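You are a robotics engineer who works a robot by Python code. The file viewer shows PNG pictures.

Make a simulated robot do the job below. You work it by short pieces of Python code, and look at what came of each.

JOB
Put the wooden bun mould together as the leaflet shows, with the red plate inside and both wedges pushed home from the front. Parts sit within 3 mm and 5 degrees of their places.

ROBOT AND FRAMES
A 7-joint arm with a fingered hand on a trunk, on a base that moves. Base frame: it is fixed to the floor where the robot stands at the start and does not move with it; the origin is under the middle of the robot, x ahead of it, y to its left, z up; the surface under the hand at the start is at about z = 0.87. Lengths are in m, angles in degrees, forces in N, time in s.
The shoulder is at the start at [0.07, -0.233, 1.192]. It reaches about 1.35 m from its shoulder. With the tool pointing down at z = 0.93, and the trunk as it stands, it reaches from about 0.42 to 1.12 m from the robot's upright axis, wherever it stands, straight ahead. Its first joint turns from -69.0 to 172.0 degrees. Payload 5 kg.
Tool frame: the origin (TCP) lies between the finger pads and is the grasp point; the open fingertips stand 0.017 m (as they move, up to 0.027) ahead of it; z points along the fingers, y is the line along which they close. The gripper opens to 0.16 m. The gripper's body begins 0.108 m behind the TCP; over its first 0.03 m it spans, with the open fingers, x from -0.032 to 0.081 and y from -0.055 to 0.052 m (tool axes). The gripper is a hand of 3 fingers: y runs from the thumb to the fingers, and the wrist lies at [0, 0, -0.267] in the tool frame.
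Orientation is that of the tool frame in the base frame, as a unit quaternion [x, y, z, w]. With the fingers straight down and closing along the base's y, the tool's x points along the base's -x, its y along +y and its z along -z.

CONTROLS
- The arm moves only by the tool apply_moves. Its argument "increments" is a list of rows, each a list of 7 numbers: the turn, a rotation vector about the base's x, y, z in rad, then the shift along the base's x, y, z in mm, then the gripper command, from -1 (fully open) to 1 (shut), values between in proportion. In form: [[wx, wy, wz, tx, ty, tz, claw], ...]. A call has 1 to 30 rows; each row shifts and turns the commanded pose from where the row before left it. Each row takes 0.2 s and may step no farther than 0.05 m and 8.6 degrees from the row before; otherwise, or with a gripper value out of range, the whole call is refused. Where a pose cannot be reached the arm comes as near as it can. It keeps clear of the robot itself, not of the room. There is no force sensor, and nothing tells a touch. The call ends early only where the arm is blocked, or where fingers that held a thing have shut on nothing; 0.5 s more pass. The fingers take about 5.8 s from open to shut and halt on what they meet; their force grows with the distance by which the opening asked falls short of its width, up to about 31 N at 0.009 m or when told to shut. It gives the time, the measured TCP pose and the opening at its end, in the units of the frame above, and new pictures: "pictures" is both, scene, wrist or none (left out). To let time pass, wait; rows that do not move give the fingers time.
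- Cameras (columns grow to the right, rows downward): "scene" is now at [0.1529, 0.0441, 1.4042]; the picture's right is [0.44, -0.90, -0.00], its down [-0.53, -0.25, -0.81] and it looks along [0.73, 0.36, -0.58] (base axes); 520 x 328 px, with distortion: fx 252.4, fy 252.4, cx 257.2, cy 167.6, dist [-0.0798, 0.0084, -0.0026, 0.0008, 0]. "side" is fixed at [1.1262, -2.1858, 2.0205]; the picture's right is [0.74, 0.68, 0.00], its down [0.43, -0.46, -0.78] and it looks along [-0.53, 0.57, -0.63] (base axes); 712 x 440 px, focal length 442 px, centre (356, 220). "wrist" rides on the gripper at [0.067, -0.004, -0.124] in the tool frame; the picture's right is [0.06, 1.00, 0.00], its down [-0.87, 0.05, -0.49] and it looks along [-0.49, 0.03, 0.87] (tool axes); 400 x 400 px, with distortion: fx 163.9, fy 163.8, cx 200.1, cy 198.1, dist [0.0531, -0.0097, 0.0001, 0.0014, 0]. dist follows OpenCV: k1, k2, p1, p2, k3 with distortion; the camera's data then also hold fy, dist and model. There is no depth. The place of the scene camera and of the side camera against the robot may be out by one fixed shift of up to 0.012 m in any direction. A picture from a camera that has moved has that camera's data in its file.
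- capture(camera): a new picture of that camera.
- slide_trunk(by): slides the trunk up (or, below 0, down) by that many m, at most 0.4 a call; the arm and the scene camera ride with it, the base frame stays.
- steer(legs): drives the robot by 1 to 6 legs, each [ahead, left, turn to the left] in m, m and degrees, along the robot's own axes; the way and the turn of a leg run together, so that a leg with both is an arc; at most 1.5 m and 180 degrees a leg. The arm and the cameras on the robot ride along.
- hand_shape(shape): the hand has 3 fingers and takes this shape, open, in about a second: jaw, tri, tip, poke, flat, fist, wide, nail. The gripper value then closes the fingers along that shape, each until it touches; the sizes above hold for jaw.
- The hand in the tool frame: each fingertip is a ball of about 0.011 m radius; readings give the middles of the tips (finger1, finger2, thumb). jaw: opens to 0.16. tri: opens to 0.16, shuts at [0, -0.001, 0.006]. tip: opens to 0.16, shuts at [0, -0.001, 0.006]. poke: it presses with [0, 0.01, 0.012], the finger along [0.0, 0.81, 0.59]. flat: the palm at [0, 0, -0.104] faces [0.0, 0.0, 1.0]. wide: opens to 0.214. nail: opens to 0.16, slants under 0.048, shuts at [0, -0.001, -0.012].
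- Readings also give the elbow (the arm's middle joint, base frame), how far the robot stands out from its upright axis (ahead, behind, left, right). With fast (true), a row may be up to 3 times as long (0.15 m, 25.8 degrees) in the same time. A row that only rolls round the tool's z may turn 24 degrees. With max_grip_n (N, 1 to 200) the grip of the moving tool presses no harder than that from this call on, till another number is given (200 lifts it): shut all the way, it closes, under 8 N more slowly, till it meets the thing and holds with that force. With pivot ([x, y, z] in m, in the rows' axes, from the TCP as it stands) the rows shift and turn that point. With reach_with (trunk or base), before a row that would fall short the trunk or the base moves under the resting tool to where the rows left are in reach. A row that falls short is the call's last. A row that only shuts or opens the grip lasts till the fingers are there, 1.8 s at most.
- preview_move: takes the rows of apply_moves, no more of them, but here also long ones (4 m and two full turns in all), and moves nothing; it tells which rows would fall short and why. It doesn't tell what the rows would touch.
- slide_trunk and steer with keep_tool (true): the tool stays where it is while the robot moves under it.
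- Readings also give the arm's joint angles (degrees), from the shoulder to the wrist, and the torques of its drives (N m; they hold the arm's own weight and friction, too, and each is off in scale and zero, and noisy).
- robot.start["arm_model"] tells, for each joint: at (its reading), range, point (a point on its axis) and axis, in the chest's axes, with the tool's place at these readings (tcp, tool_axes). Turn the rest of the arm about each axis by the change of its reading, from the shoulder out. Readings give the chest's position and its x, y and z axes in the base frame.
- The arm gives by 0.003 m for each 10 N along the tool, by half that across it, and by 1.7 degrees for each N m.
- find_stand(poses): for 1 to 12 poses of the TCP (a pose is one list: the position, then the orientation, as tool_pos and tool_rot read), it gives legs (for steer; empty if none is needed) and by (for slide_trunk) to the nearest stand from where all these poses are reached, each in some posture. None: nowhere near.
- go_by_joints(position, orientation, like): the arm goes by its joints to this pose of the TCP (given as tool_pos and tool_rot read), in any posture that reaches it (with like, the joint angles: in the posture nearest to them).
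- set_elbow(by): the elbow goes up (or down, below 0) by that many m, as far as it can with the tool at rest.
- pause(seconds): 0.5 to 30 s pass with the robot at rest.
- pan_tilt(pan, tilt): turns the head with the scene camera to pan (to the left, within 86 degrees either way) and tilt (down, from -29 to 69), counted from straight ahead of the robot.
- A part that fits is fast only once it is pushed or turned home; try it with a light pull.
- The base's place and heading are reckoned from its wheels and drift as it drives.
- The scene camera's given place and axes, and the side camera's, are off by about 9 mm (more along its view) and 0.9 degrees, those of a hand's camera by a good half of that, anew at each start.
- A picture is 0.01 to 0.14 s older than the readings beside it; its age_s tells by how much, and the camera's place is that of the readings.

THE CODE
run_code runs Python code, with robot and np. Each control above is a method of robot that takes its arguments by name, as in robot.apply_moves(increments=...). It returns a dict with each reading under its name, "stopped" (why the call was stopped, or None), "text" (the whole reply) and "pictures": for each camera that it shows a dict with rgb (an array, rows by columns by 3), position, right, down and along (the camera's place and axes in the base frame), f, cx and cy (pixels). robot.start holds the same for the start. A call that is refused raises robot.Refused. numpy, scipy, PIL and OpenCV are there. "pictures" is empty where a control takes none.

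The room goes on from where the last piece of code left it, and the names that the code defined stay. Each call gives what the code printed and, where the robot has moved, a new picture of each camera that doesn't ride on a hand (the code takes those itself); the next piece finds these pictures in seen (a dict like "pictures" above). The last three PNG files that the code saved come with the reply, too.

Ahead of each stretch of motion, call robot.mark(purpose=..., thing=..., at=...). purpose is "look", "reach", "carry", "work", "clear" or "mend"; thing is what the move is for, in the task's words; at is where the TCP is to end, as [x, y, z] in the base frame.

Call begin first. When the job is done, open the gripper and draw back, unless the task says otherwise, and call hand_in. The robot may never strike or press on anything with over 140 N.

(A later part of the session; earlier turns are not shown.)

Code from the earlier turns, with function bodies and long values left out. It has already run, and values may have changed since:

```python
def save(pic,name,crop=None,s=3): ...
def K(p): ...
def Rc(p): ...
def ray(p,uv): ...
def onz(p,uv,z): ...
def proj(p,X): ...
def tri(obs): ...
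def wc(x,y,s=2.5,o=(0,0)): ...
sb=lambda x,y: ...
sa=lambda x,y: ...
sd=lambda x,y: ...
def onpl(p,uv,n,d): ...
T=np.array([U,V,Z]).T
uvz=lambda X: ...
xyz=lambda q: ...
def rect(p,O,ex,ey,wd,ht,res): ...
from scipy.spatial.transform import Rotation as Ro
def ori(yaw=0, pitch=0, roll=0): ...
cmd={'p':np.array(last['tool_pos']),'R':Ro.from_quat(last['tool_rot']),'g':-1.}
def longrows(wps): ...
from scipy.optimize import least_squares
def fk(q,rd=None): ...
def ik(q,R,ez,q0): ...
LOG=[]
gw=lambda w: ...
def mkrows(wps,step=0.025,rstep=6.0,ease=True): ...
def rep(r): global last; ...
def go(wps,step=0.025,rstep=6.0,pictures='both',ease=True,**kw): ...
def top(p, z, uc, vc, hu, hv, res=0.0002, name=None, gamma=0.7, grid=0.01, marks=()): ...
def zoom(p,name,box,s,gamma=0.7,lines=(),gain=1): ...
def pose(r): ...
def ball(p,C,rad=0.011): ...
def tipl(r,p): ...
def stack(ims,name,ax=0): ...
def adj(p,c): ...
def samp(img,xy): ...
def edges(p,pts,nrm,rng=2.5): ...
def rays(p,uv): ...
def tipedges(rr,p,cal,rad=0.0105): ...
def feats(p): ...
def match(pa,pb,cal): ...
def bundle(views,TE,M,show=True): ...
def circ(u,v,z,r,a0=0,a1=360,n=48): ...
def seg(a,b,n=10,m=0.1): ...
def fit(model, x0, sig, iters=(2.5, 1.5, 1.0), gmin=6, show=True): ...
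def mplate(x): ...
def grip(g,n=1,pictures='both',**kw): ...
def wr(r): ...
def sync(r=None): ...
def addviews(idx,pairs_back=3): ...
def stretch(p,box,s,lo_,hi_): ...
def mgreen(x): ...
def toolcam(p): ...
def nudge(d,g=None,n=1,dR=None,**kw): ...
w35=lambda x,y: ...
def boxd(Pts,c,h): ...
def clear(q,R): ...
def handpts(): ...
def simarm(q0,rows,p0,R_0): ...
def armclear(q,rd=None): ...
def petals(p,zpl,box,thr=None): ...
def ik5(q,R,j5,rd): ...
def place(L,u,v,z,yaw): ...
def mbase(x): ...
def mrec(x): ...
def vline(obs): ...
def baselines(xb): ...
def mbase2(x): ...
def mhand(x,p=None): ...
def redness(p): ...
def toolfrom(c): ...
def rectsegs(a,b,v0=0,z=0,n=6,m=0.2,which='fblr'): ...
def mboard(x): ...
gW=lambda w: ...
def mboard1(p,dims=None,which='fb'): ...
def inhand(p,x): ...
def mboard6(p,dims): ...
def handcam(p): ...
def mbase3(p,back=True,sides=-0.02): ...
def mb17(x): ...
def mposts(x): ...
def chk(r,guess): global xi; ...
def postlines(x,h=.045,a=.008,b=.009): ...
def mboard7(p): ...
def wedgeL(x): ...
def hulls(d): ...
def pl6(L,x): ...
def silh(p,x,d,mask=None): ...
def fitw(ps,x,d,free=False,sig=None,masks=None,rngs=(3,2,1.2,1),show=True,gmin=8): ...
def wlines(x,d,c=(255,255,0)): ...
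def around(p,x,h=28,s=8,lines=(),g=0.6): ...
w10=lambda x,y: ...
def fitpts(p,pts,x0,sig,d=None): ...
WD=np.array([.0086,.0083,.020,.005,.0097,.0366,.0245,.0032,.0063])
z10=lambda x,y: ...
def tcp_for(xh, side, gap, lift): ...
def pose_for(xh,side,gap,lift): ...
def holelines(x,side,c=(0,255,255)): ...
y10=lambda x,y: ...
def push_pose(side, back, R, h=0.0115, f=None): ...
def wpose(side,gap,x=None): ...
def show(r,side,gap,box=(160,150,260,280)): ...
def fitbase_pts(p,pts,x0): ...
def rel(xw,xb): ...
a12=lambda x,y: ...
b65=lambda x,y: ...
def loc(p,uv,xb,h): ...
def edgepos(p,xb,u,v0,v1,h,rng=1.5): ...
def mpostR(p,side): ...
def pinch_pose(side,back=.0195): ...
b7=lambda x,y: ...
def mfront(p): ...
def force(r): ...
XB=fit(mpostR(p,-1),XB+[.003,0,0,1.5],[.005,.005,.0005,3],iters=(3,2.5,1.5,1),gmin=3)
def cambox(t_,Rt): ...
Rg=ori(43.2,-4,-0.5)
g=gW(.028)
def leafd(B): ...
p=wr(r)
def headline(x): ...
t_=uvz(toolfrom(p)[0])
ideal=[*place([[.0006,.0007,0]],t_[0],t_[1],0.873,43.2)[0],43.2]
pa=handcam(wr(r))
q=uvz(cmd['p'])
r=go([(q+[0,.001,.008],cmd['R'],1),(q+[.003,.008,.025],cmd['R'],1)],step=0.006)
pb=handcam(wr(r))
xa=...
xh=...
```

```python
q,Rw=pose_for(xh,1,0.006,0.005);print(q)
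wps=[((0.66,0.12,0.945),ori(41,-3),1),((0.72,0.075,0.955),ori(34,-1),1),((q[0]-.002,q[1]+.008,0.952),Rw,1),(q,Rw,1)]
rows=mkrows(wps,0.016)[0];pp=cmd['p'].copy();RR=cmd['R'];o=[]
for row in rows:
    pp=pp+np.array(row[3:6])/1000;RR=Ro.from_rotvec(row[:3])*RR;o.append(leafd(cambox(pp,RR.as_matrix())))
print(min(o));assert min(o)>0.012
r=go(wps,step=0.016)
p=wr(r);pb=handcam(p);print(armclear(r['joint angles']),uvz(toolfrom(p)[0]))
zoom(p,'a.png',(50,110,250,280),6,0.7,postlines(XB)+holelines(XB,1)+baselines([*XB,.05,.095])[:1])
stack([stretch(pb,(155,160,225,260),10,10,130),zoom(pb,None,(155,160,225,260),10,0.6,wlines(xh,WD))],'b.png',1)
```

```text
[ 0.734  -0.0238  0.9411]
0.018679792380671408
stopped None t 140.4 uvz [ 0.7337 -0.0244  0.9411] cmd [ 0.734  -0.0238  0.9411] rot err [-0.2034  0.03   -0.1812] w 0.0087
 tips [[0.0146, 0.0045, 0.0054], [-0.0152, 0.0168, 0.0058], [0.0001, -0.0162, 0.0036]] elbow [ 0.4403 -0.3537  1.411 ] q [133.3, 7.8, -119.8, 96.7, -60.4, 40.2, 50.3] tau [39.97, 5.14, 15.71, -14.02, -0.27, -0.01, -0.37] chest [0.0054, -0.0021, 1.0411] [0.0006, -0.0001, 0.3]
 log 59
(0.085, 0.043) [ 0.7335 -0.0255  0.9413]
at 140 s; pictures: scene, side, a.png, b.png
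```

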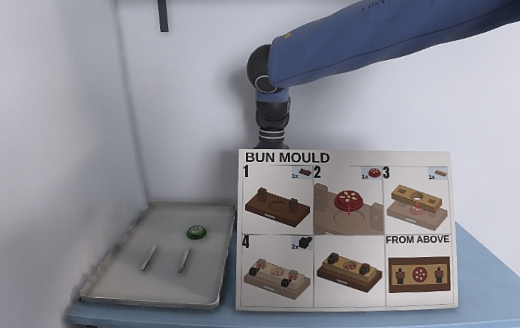

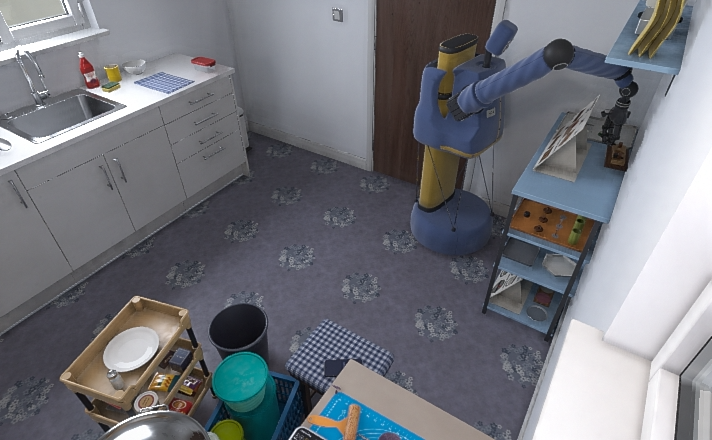

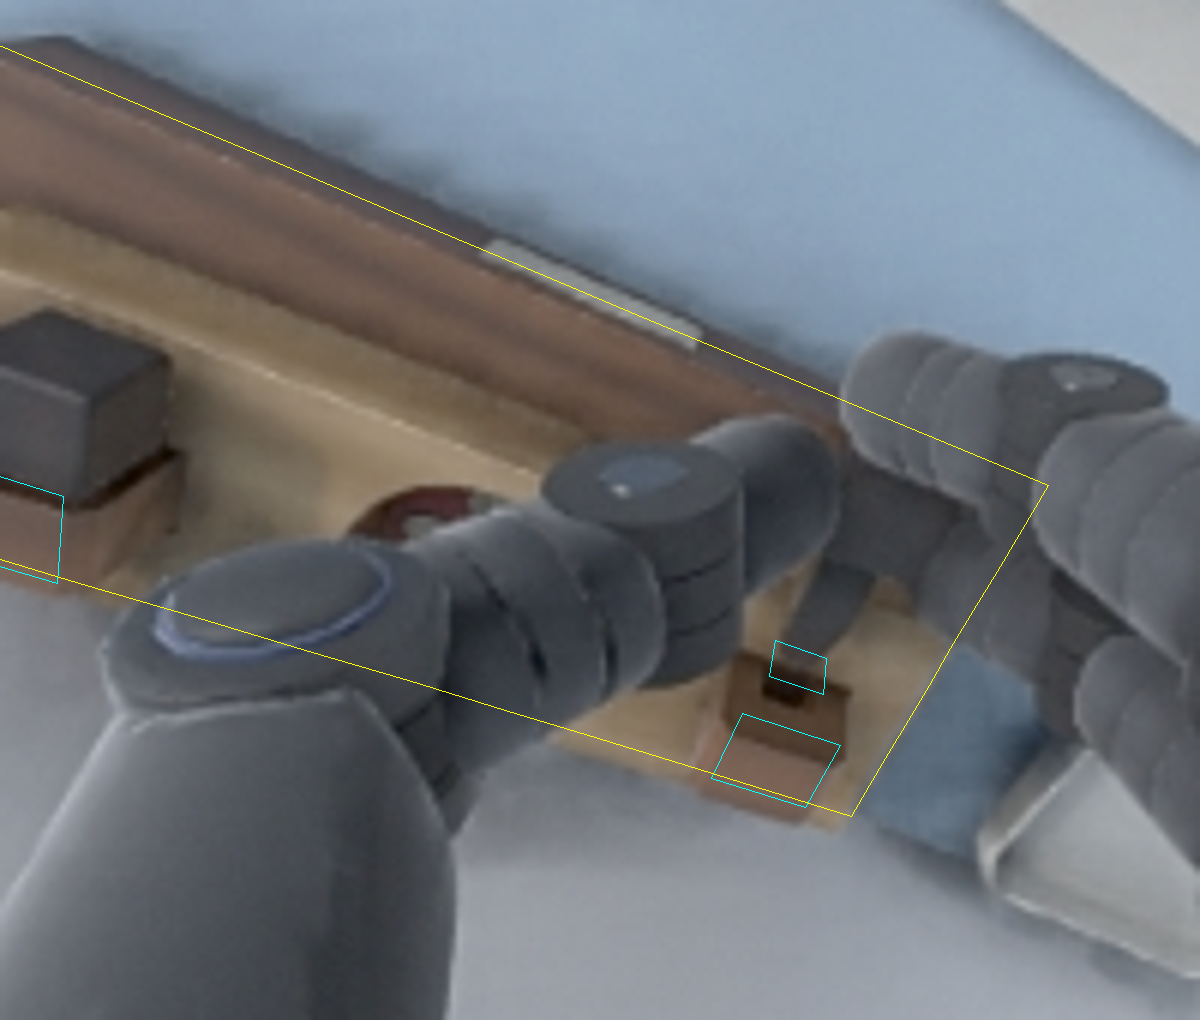

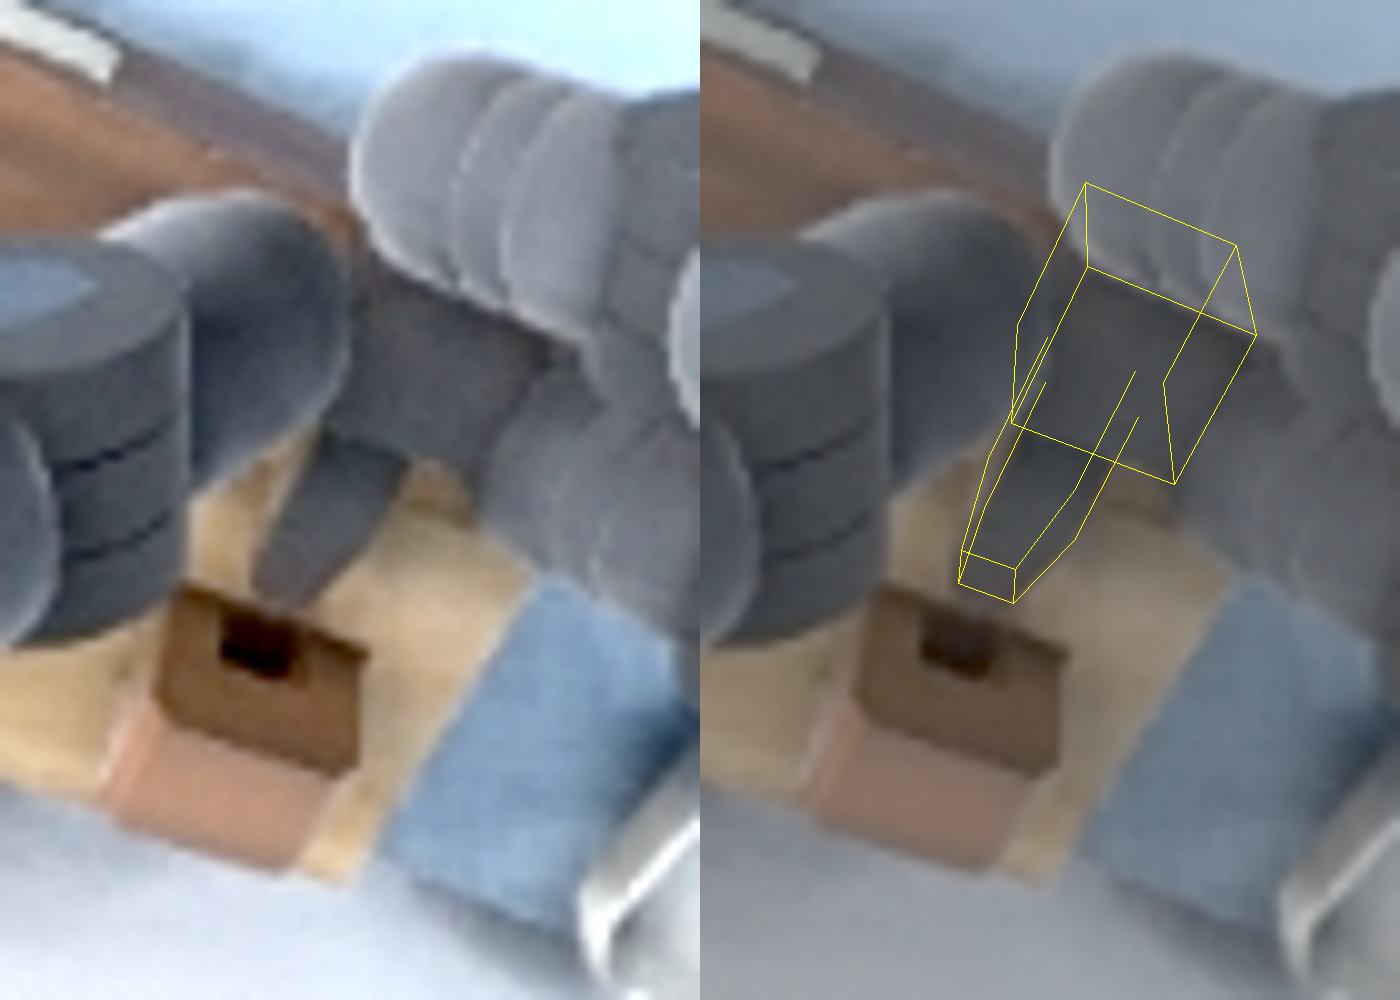

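```python
def mleft(p):
    def m(x):
        o=[seg((-.05,-.09,-.022),(-.05,.035,-.022),24,0),seg((-.008,.053,.045),(-.008,.067,.045),8,0),seg((.008,.053,.045),(.008,.067,.045),8,0),seg((-.05,-.095,-.02),(-.05,-.095,-.008),6,0)]
        return [(p,place(L,*x[:4])) for L in o]
    return m
x10=lambda x,y: wc(x,y,10,(155,160))
xb_=fit(mleft(p),XB+[.003,0,0,0],[.005,.003,.001,3],gmin=3)
xb_2=fitbase_pts(p,[((-.008,.051,.045),x10(170,722)),((-.008,.069,.045),x10(335,777)),((.008,.051,.045),x10(117,826)),((.008,.069,.045),x10(283,873)),((-.05,-.095,-.022),wc(62,35,6,(50,110)))],xb_)
t_,Rt=toolfrom(p);Dm=T.T@Rt@ori().as_matrix().T@T
xh[1]-=.0002;xh[3]-=.4
tipw=uvz(t_)+Dm@pl6(np.array([[WD[5],0,0]]),xh)[0];headw=uvz(t_)+Dm@xh[:3]
for b in (xb_,xb_2): print('tip',place([tipw-b[:3]],0,0,0,-b[3])*1000,'head',place([headw-b[:3]],0,0,0,-b[3])*1000)
nrm=xyz(place([[1,0,0]],0,0,0,xb_2[3])[0]);dd=nrm@xyz(place([[-.008,0,0]],*xb_2)[0])
for uv in [(219,660),(309,688),(157,690),(361,755)]: print(place([uvz(onpl(p,x10(*uv),nrm,dd))-xb_2[:3]],0,0,0,-xb_2[3])*1000)
```

```text
fit [ 0.8013 -0.0736  0.8911  6.1153] 
 sd [0.0006 0.0006 0.0009 0.2378] rms px 0.3763334951560646 [24, 8, 8, 6]
base [ 0.7997 -0.0724  0.8927  6.874 ] [ 0.3 -0.2 -0.2 -0.3  0.3 -0.1 -0.8  0.1  0.3  0.2]
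tip [[-21.5581  58.5052  28.955 ]] head [[-58.138   57.9222  27.8938]]
tip [[-19.3775  57.4067  27.3945]] head [[-55.962   57.3082  26.3333]]
[[-8.     54.7797 33.4421]]
[[-8.     65.488  32.9222]]
[[-8.     48.6928 41.3636]]
[[-8.     72.0707 40.7391]]
at 140 s; pictures: none, as the robot has not moved
```

```python
XB=np.array([0.7997,-0.0715,0.8929,6.7]);ax=place([[1,0,0]],0,0,0,XB[3])[0];lat=place([[0,1,0]],0,0,0,XB[3])[0]
q=uvz(cmd['p'])
r=go([(q+ax*.005+lat*.002+[0,0,-.003],Rw,1),(q+ax*.0098+lat*.0022+[0,0,-.0035],Rw,1)],step=0.003)
p=wr(r);pb=handcam(p);print(uvz(toolfrom(p)[0]))
stack([stretch(pb,(155,160,225,260),10,10,130),zoom(pb,None,(155,160,225,260),10,0.6,wlines(xh,WD))],'b.png',1)
```

```text
stopped None t 141.7 uvz [ 0.7434 -0.0219  0.9377] cmd [ 0.7435 -0.0205  0.9376] rot err [-0.2034  0.03   -0.1812] w 0.0087
 tips [[0.0146, 0.0045, 0.0054], [-0.0152, 0.0168, 0.0058], [0.0001, -0.0162, 0.0036]] elbow [ 0.4463 -0.3463  1.4052] q [132.8, 7.1, -120.1, 95.4, -60.5, 40.3, 49.7] tau [38.78, 4.59, 16.74, -13.98, 0.35, -0.04, -0.19] chest [0.0054, -0.0021, 1.0411] [0.0006, -0.0001, 0.3]
 log 60
[ 0.7419 -0.0233  0.9374]
at 142 s; pictures: scene, side, b.png
```

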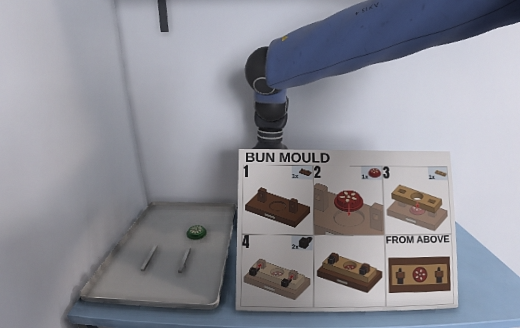

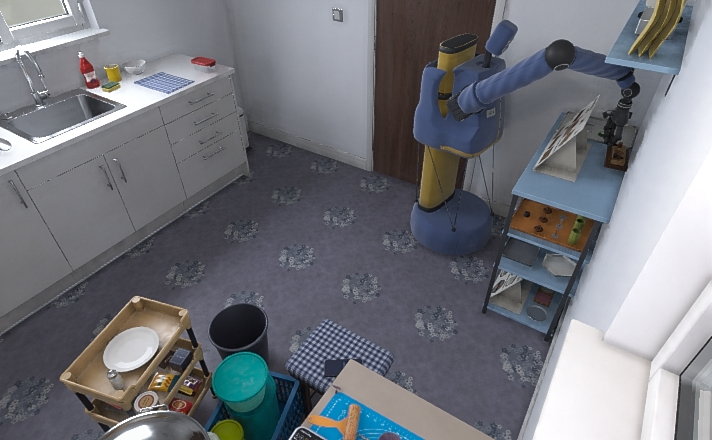

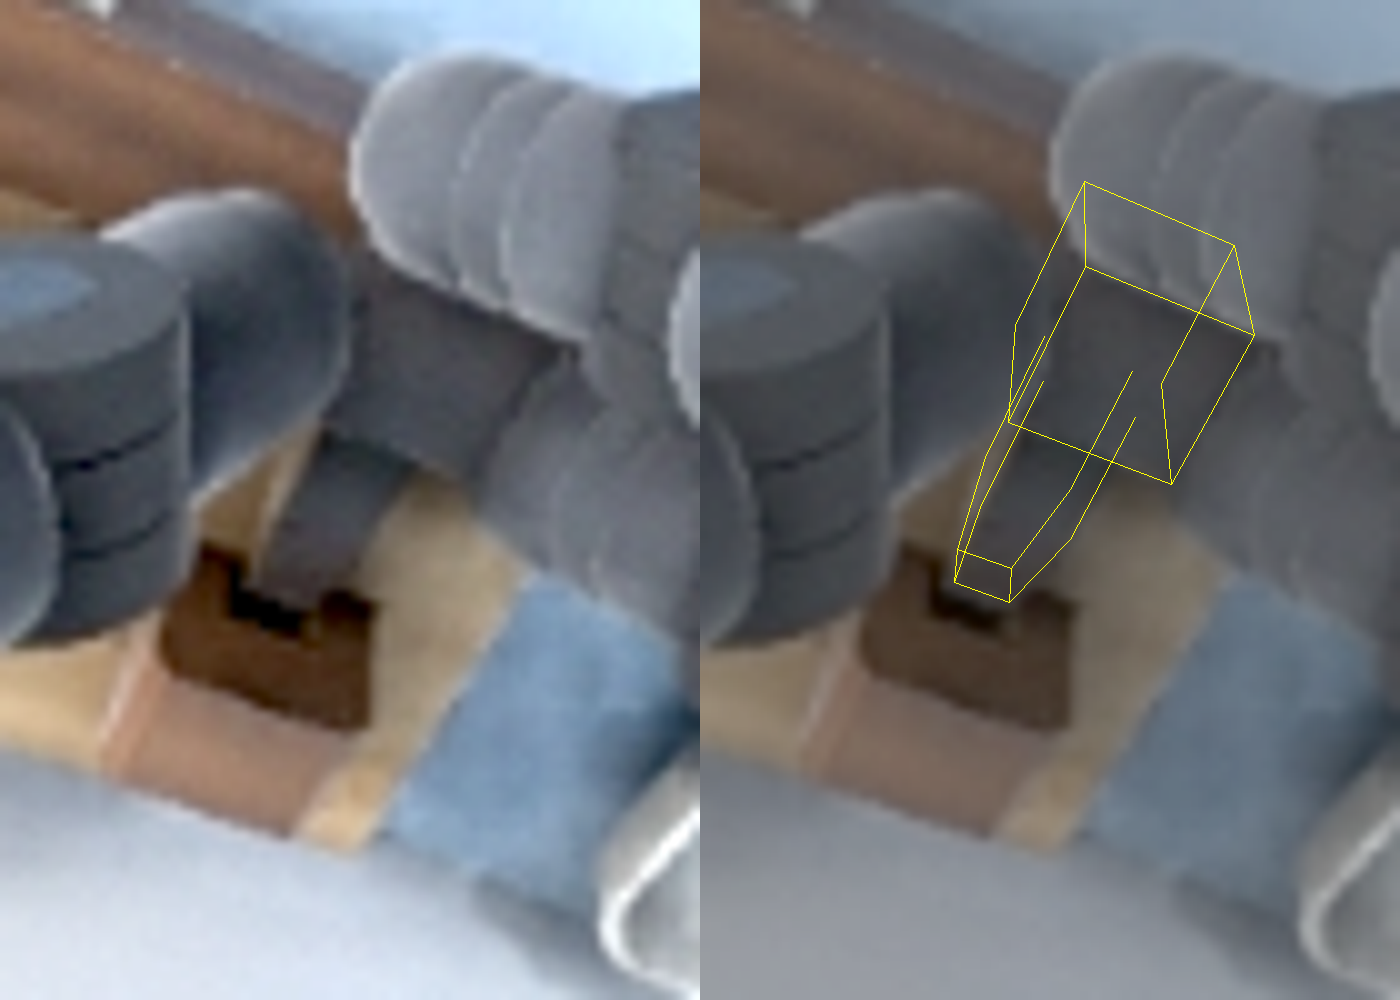

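```python
def relpose(p,pts,xh):
    A=np.array([a for a,b in pts],float);B=np.array([b for a,b in pts])
    s=least_squares(lambda x:(proj(p,place(A,x[0],x[1],XB[2],XB[3])@T.T)-B).ravel(),XB[:2],x_scale=.001);b=np.r_[s.x,XB[2:]];print('base',b,np.round(s.fun,1))
    t_,Rt=toolfrom(p);Dm=T.T@Rt@ori().as_matrix().T@T
    o=[place([uvz(t_)+Dm@pl6(np.array([[a,0,0]]),xh)[0]-b[:3]],0,0,0,-b[3])[0]*1000 for a in (WD[5],0)];print('tip',o[0],'head',o[1]);return o
xh=fitpts(pb,dict(br=x10(385,268),bl=x10(557,340),fr=x10(318,423),fl=x10(478,484),tr=x10(257,586),tl=x10(313,606)),xh,np.array([.002,.002,.0003,5,2,2]))
o=relpose(p,[((-.008,.051,.045),x10(172,675)),((-.008,.069,.045),x10(347,735)),((.008,.051,.045),x10(118,783)),((.008,.069,.045),x10(292,833)),((-.008,.0547,.0332),x10(228,617)),((-.008,.0653,.0332),x10(320,646))],xh)
```

```text
pose [  0.005    0.0008  -0.0224 -21.3919  -1.9611  -2.0891] res [ 0.4  0.   0.1 -0.3 -0.5  0.2 -0.2  0.2  0.1  0.   0.1 -0.1]
base [ 0.7989 -0.0737  0.8929  6.7   ] [ 0.7 -0.1 -0.  -0.3  0.4  0.3 -0.7  0.5 -0.2 -0.4 -0.2 -0. ]
tip [-9.8572 60.3892 23.3116] head [-46.436   59.9827  22.1357]
at 142 s; pictures: none, as the robot has not moved
```

```python
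q=uvz(cmd['p'])
robot.mark(purpose="work",thing="second wedge",at=[float(a) for a in xyz(q+ax*.025)])
r=go([(q+ax*.008+[0,0,-.0002],Rw,1),(q+ax*.025+[0,0,-.0005],Rw,1)],step=0.003,max_grip_n=7)
print(force(r))
p=wr(r);pb=handcam(p);print(uvz(toolfrom(p)[0]))
stack([zoom(p,None,(155,150,235,250),9,0.6,postlines(XB)),zoom(pb,None,(155,150,235,250),9,0.6,wlines(xh,WD))],'b.png',1)
```

```text
stopped None t 144.0 uvz [ 0.7679 -0.0192  0.9389] cmd [ 0.7683 -0.0175  0.9371] rot err [-0.2034  0.03   -0.1812] w 0.0071
 tips [[0.0146, 0.0045, 0.0054], [-0.0152, 0.0168, 0.0058], [0.0007, -0.0172, 0.0037]] elbow [ 0.4542 -0.3307  1.401 ] q [131.9, 5.3, -121.2, 91.3, -60.9, 41.5, 47.3] tau [40.3, 6.11, 15.23, -14.02, 0.14, -0.12, 0.08] chest [0.0056, -0.002, 1.0411] [0.0006, -0.0001, 0.3]
 log 61
[0.5512 0.3544]
[ 0.7664 -0.0198  0.9385]
at 144 s; pictures: scene, side, b.png
```

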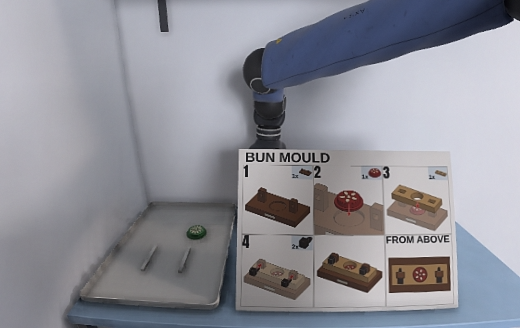

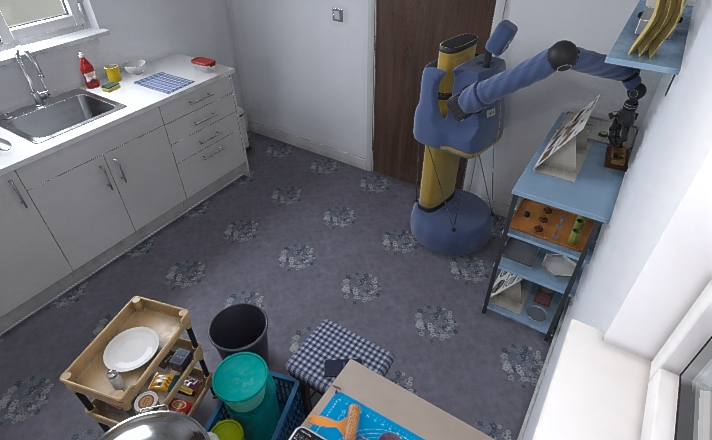

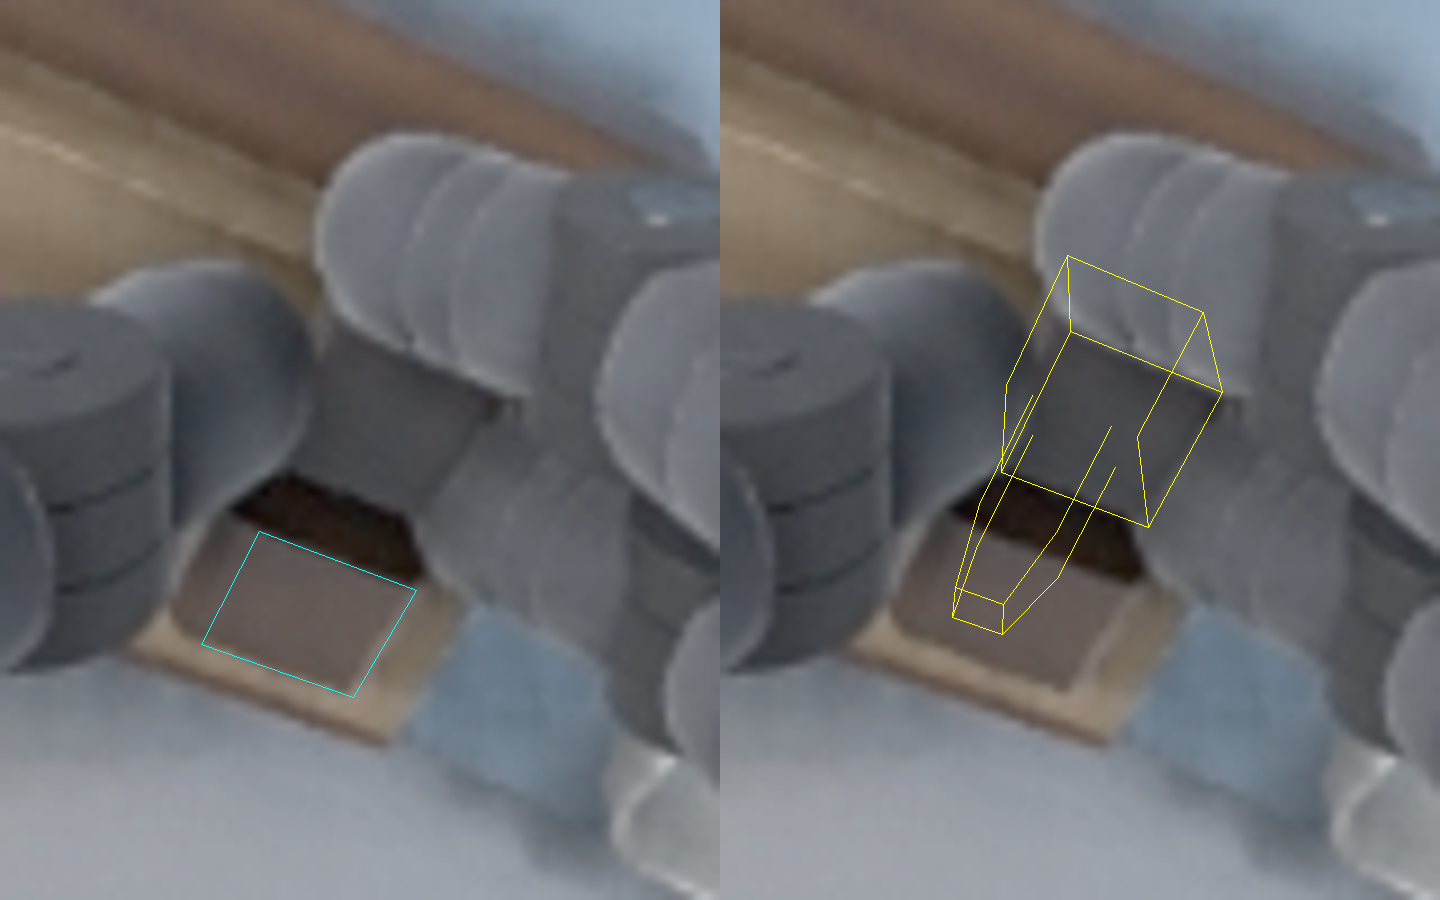

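```python
XB=np.array([0.7993,-0.0728,0.8929,6.7])
corner=place([[.05,-.095,0]],*XB)[0];print(corner)
g=gW(.024);q=uvz(cmd['p']);Rq=ori(11,-5,0)
qb=push_pose(1,0.034,Rq,0.011);qh=push_pose(1,0.0235,Rq,0.0108)
robot.mark(purpose="work",thing="second wedge",at=[float(a) for a in xyz((0.762,-0.03,0.9335))])
r=grip(g,1)
pa=wr(r)
r=go([(q-ax*.02+[0,0,.0008],Rw,g),(qb+[-.002,.012,.002],ori(17,-3),g),(qb,Rq,g)],step=0.007,rstep=4)
p=show(r,1,.0045,(150,150,250,280))
```

```text
[ 0.86   -0.1613  0.8929]
stopped None t 145.3 uvz [ 0.7667 -0.018   0.9386] cmd [ 0.7683 -0.0175  0.9371] rot err [-0.3163  0.0105 -0.1813] w 0.0228
 tips [[0.0152, 0.0219, 0.0058], [-0.0148, 0.0228, 0.0056], [0.0007, -0.0238, 0.0049]] elbow [ 0.4519 -0.3314  1.4028] q [131.9, 5.4, -121.2, 91.3, -60.9, 41.4, 47.3] tau [40.37, 5.73, 13.67, -15.73, 0.08, 0.17, -0.14] chest [0.0055, -0.002, 1.0411] [0.0006, -0.0001, 0.3]
 log 62
stopped None t 147.7 uvz [ 0.7368 -0.0451  0.9349] cmd [ 0.7377 -0.0441  0.9337] rot err [-0.0347 -0.1057 -0.0958] w 0.0235
 tips [[0.0153, 0.0232, 0.0062], [-0.0148, 0.0228, 0.0056], [0.0007, -0.0238, 0.0049]] elbow [ 0.4548 -0.3442  1.3982] q [131.3, 6.7, -120.3, 92.8, -66.5, 43.9, 62.0] tau [41.98, 4.17, 16.32, -13.6, -0.25, 0.1, -0.14] chest [0.0056, -0.0022, 1.041] [0.0006, -0.0001, 0.3]
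 log 63
[ 0.7358 -0.0451  0.9336]
at 148 s; pictures: scene, side, b.png
```

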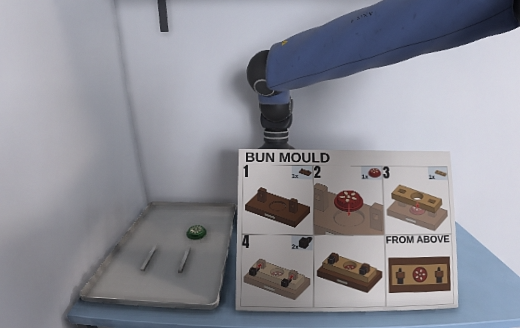

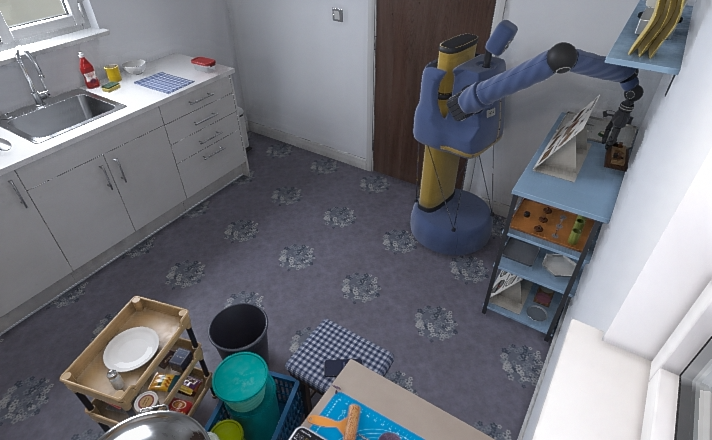

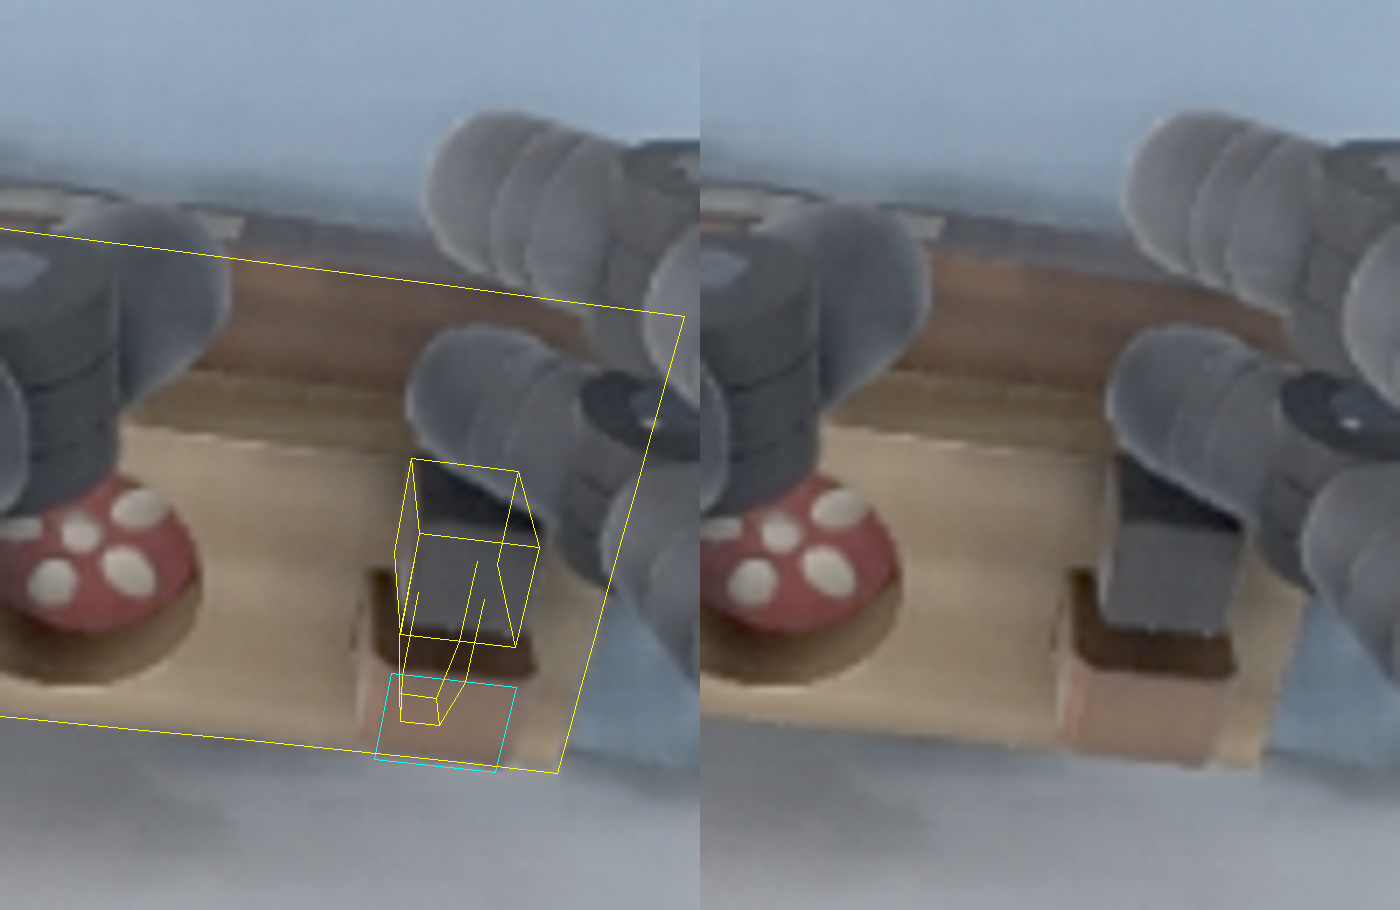

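```python
corner=np.array([0.8585,-0.1613,0.8929]);wps=[(qh+[0,.001,0],Rq,g)]
for yb in (4.5,2.2,0.0):
    XB=np.r_[corner-place([[.05,-.095,0]],0,0,0,yb)[0],yb];Rq=ori(yb+4.5,-5,0)
    wps.append((push_pose(1,0.0245,Rq,0.0105)+[0,.0005,0],Rq,g))
r=go(wps,step=0.0035);print(force(r))
p=show(r,1,0,(150,150,250,280))
```

```text
stopped None t 150.0 uvz [ 0.7583 -0.0313  0.9332] cmd [ 0.7603 -0.0302  0.9332] rot err [-0.0686  0.2015  0.1388] w 0.023
 tips [[0.0153, 0.0232, 0.0062], [-0.015, 0.0222, 0.0057], [0.0007, -0.0238, 0.0049]] elbow [ 0.4664 -0.3275  1.3835] q [129.7, 4.6, -120.1, 88.0, -68.2, 45.0, 65.6] tau [41.27, 4.96, 16.18, -14.88, 0.49, -0.26, -0.14] chest [0.0054, -0.0021, 1.041] [0.0006, -0.0001, 0.3]
 log 64
[1.5096 1.3021]
[ 0.7582 -0.0322  0.9337]
at 150 s; pictures: scene, side, b.png
```

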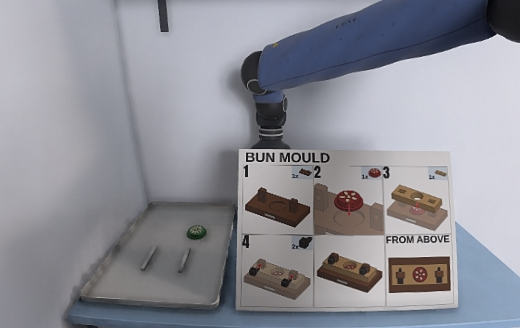

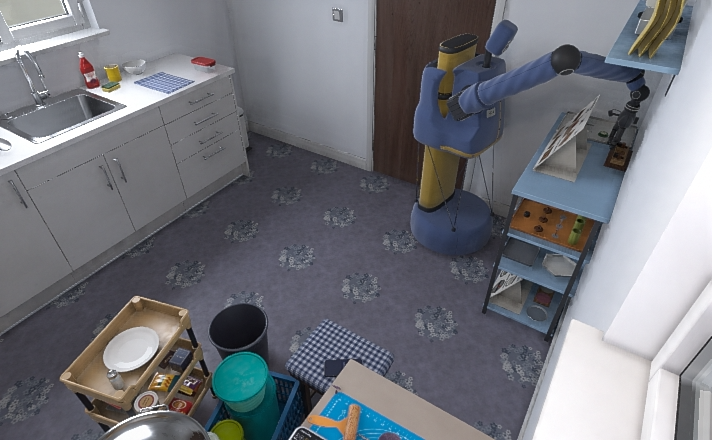

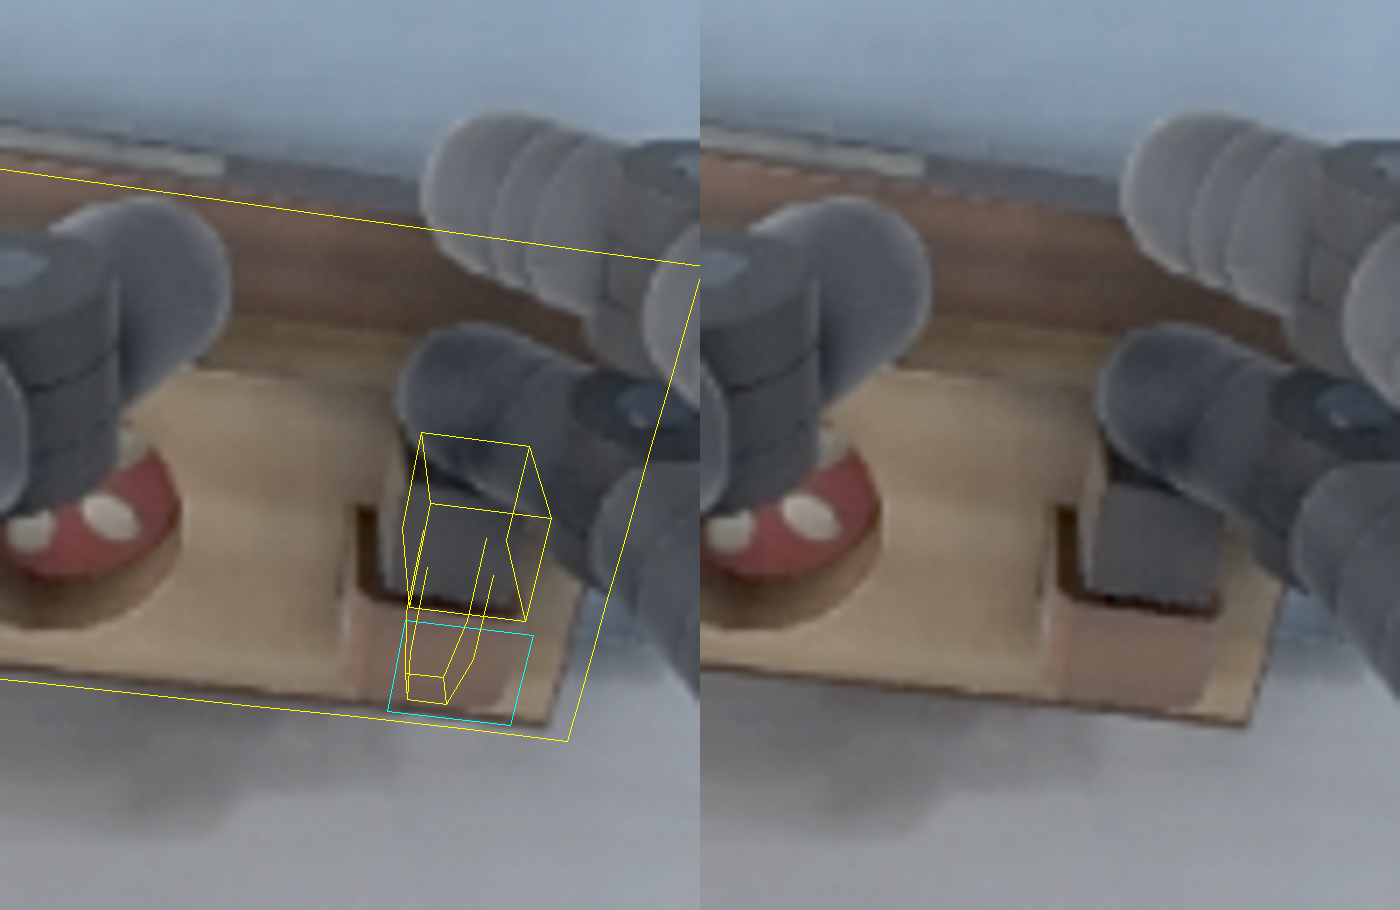

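```python
r=nudge((0.007,-0.0012,-0.0003),n=3);F=force(r);print(F);tot=0.007
while F[0]<21 and tot<0.024 and not r['stopped']:
    d=float(np.clip((25-F[0])/2000,0.002,0.006))
    r=nudge((d,0,-0.1*d),n=2);F=force(r);tot+=d;print(F,tot)
p=show(r,1,0,(150,150,250,280))
```

```text
stopped None t 151.0 uvz [ 0.7618 -0.0308  0.9341] cmd [ 0.7673 -0.0314  0.9329] rot err [0.0805 0.5387 0.5864] w 0.0234
 tips [[0.0153, 0.0232, 0.0062], [-0.015, 0.0222, 0.0057], [0.0007, -0.0238, 0.0049]] elbow [ 0.4691 -0.3208  1.3844] q [129.5, 4.2, -120.4, 87.1, -68.3, 45.5, 64.5] tau [39.86, 6.45, 12.19, -23.29, 2.35, -3.63, 0.07] chest [0.003, -0.0024, 1.041] [0.0005, -0.0001, 0.3]
 log 65
[15.736  3.115]
stopped None t 151.8 uvz [ 0.764  -0.0332  0.9353] cmd [ 0.7719 -0.0314  0.9324] rot err [0.2299 0.7667 1.1626] w 0.0229
 tips [[0.0153, 0.0232, 0.0062], [-0.015, 0.0222, 0.0057], [0.0007, -0.0238, 0.0049]] elbow [ 0.4703 -0.3205  1.3827] q [129.4, 3.9, -120.8, 86.3, -68.4, 46.2, 63.3] tau [40.19, 6.67, 10.33, -30.48, 4.75, -7.21, 0.56] chest [0.0021, -0.0033, 1.0411] [0.0004, -0.0002, 0.3]
 log 66
[31.4983  6.2303] 0.011631987412280966
[ 0.7629 -0.0324  0.9349]
at 152 s; pictures: scene, side, b.png
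```

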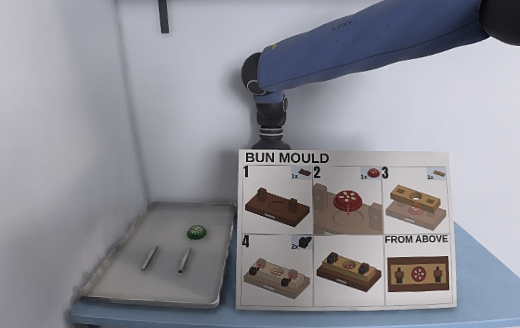

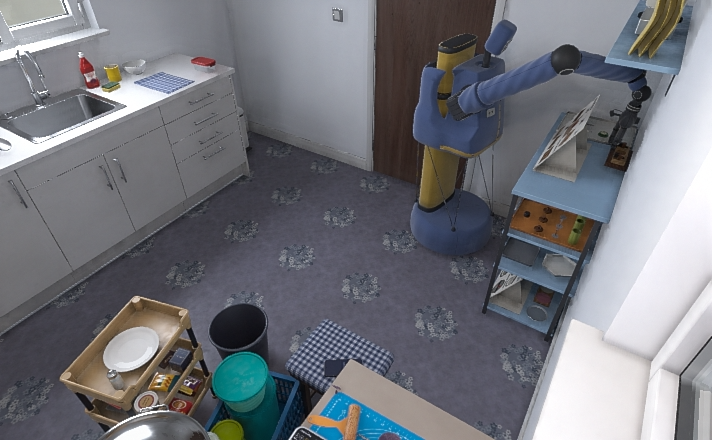

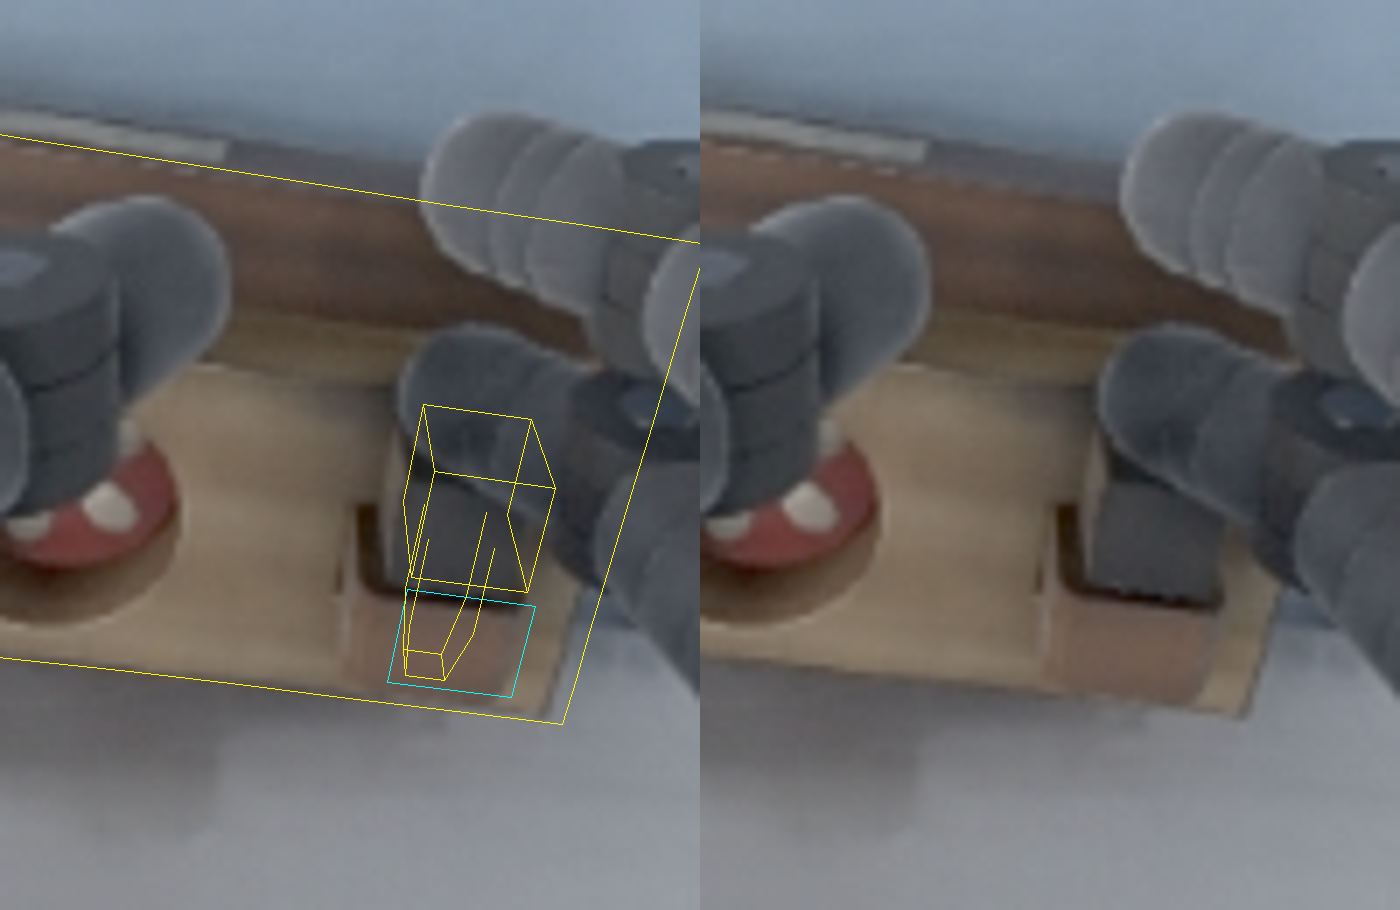

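```python
r=nudge((-0.0155,-0.0005,0.0012),n=4)
p=wr(r)
def mleft2(p):
    def m(x):
        o=[seg((-.05,-.085,-.022),(-.05,.045,-.022),24,0),seg((-.008,.053,.045),(-.008,.067,.045),8,0),circ(0,0,.022,.0221,-20,110,14)]
        return [(p,place(L,*x[:4])) for L in o]
    return m
XB=fit(mleft2(p),XB+[.0005,-.0025,0,0],[.005,.004,.0005,3],gmin=3)
print('post front',edgepos(p,XB,-.008,.053,.067,.045,1),'head front',edgepos(p,XB,-.0085,.054,.066,.042,1),'head back',edgepos(p,XB,-.0255,.053,.059,.042,1.5))
XB[2]=.8929
qp,Rn=pinch_pose(1);q=uvz(cmd['p']);ax=place([[1,0,0]],0,0,0,XB[3])[0];qp=qp+[.0005,.001,0]
robot.mark(purpose="work",thing="second wedge",at=[float(a) for a in xyz(qp)])
g=gW(.028)
r=go([(q+[-.002,.004,.002],ori(7,-4),g),(qp-ax*.016+[0,-.001,.0005],Rn,g),(qp,Rn,g)],step=0.006,rstep=4)
p0=show(r,1,0,(150,130,250,260))
```

```text
stopped None t 153.1 uvz [ 0.7567 -0.0327  0.9334] cmd [ 0.7564 -0.0319  0.9336] rot err [-0.1931  0.2017 -0.0974] w 0.0224
 tips [[0.0153, 0.0232, 0.0062], [-0.0144, 0.023, 0.007], [0.0007, -0.0238, 0.0049]] elbow [ 0.4642 -0.33    1.3868] q [130.0, 4.9, -120.2, 88.9, -67.6, 44.7, 66.6] tau [40.87, 4.32, 16.29, -13.74, -0.27, 0.02, -0.01] chest [0.0041, -0.0017, 1.0409] [0.0007, 0.0, 0.3]
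 log 67
fit [ 0.8082 -0.0705  0.892   0.5702] 
 sd [0.0003 0.0002 0.0005 0.1476] rms px 0.25580767714667796 [18, 8, 14]
post front -8.25 head front -8.37 head back -25.95
stopped None t 155.5 uvz [ 0.7804 -0.0124  0.9392] cmd [ 0.7815 -0.0124  0.9381] rot err [-0.0549  0.4549  0.0602] w 0.0271
 tips [[0.0147, 0.0243, 0.0064], [-0.0154, 0.0245, 0.0059], [-0.0004, -0.0266, 0.0052]] elbow [ 0.4613 -0.3089  1.4007] q [131.7, 3.0, -122.1, 88.2, -62.2, 42.6, 51.0] tau [40.41, 5.23, 15.76, -13.48, -0.16, -0.09, -0.29] chest [0.0041, -0.0015, 1.0411] [0.0006, -0.0001, 0.3]
 log 68
[ 0.7801 -0.0143  0.9387]
at 155 s; pictures: scene, side, b.png
```

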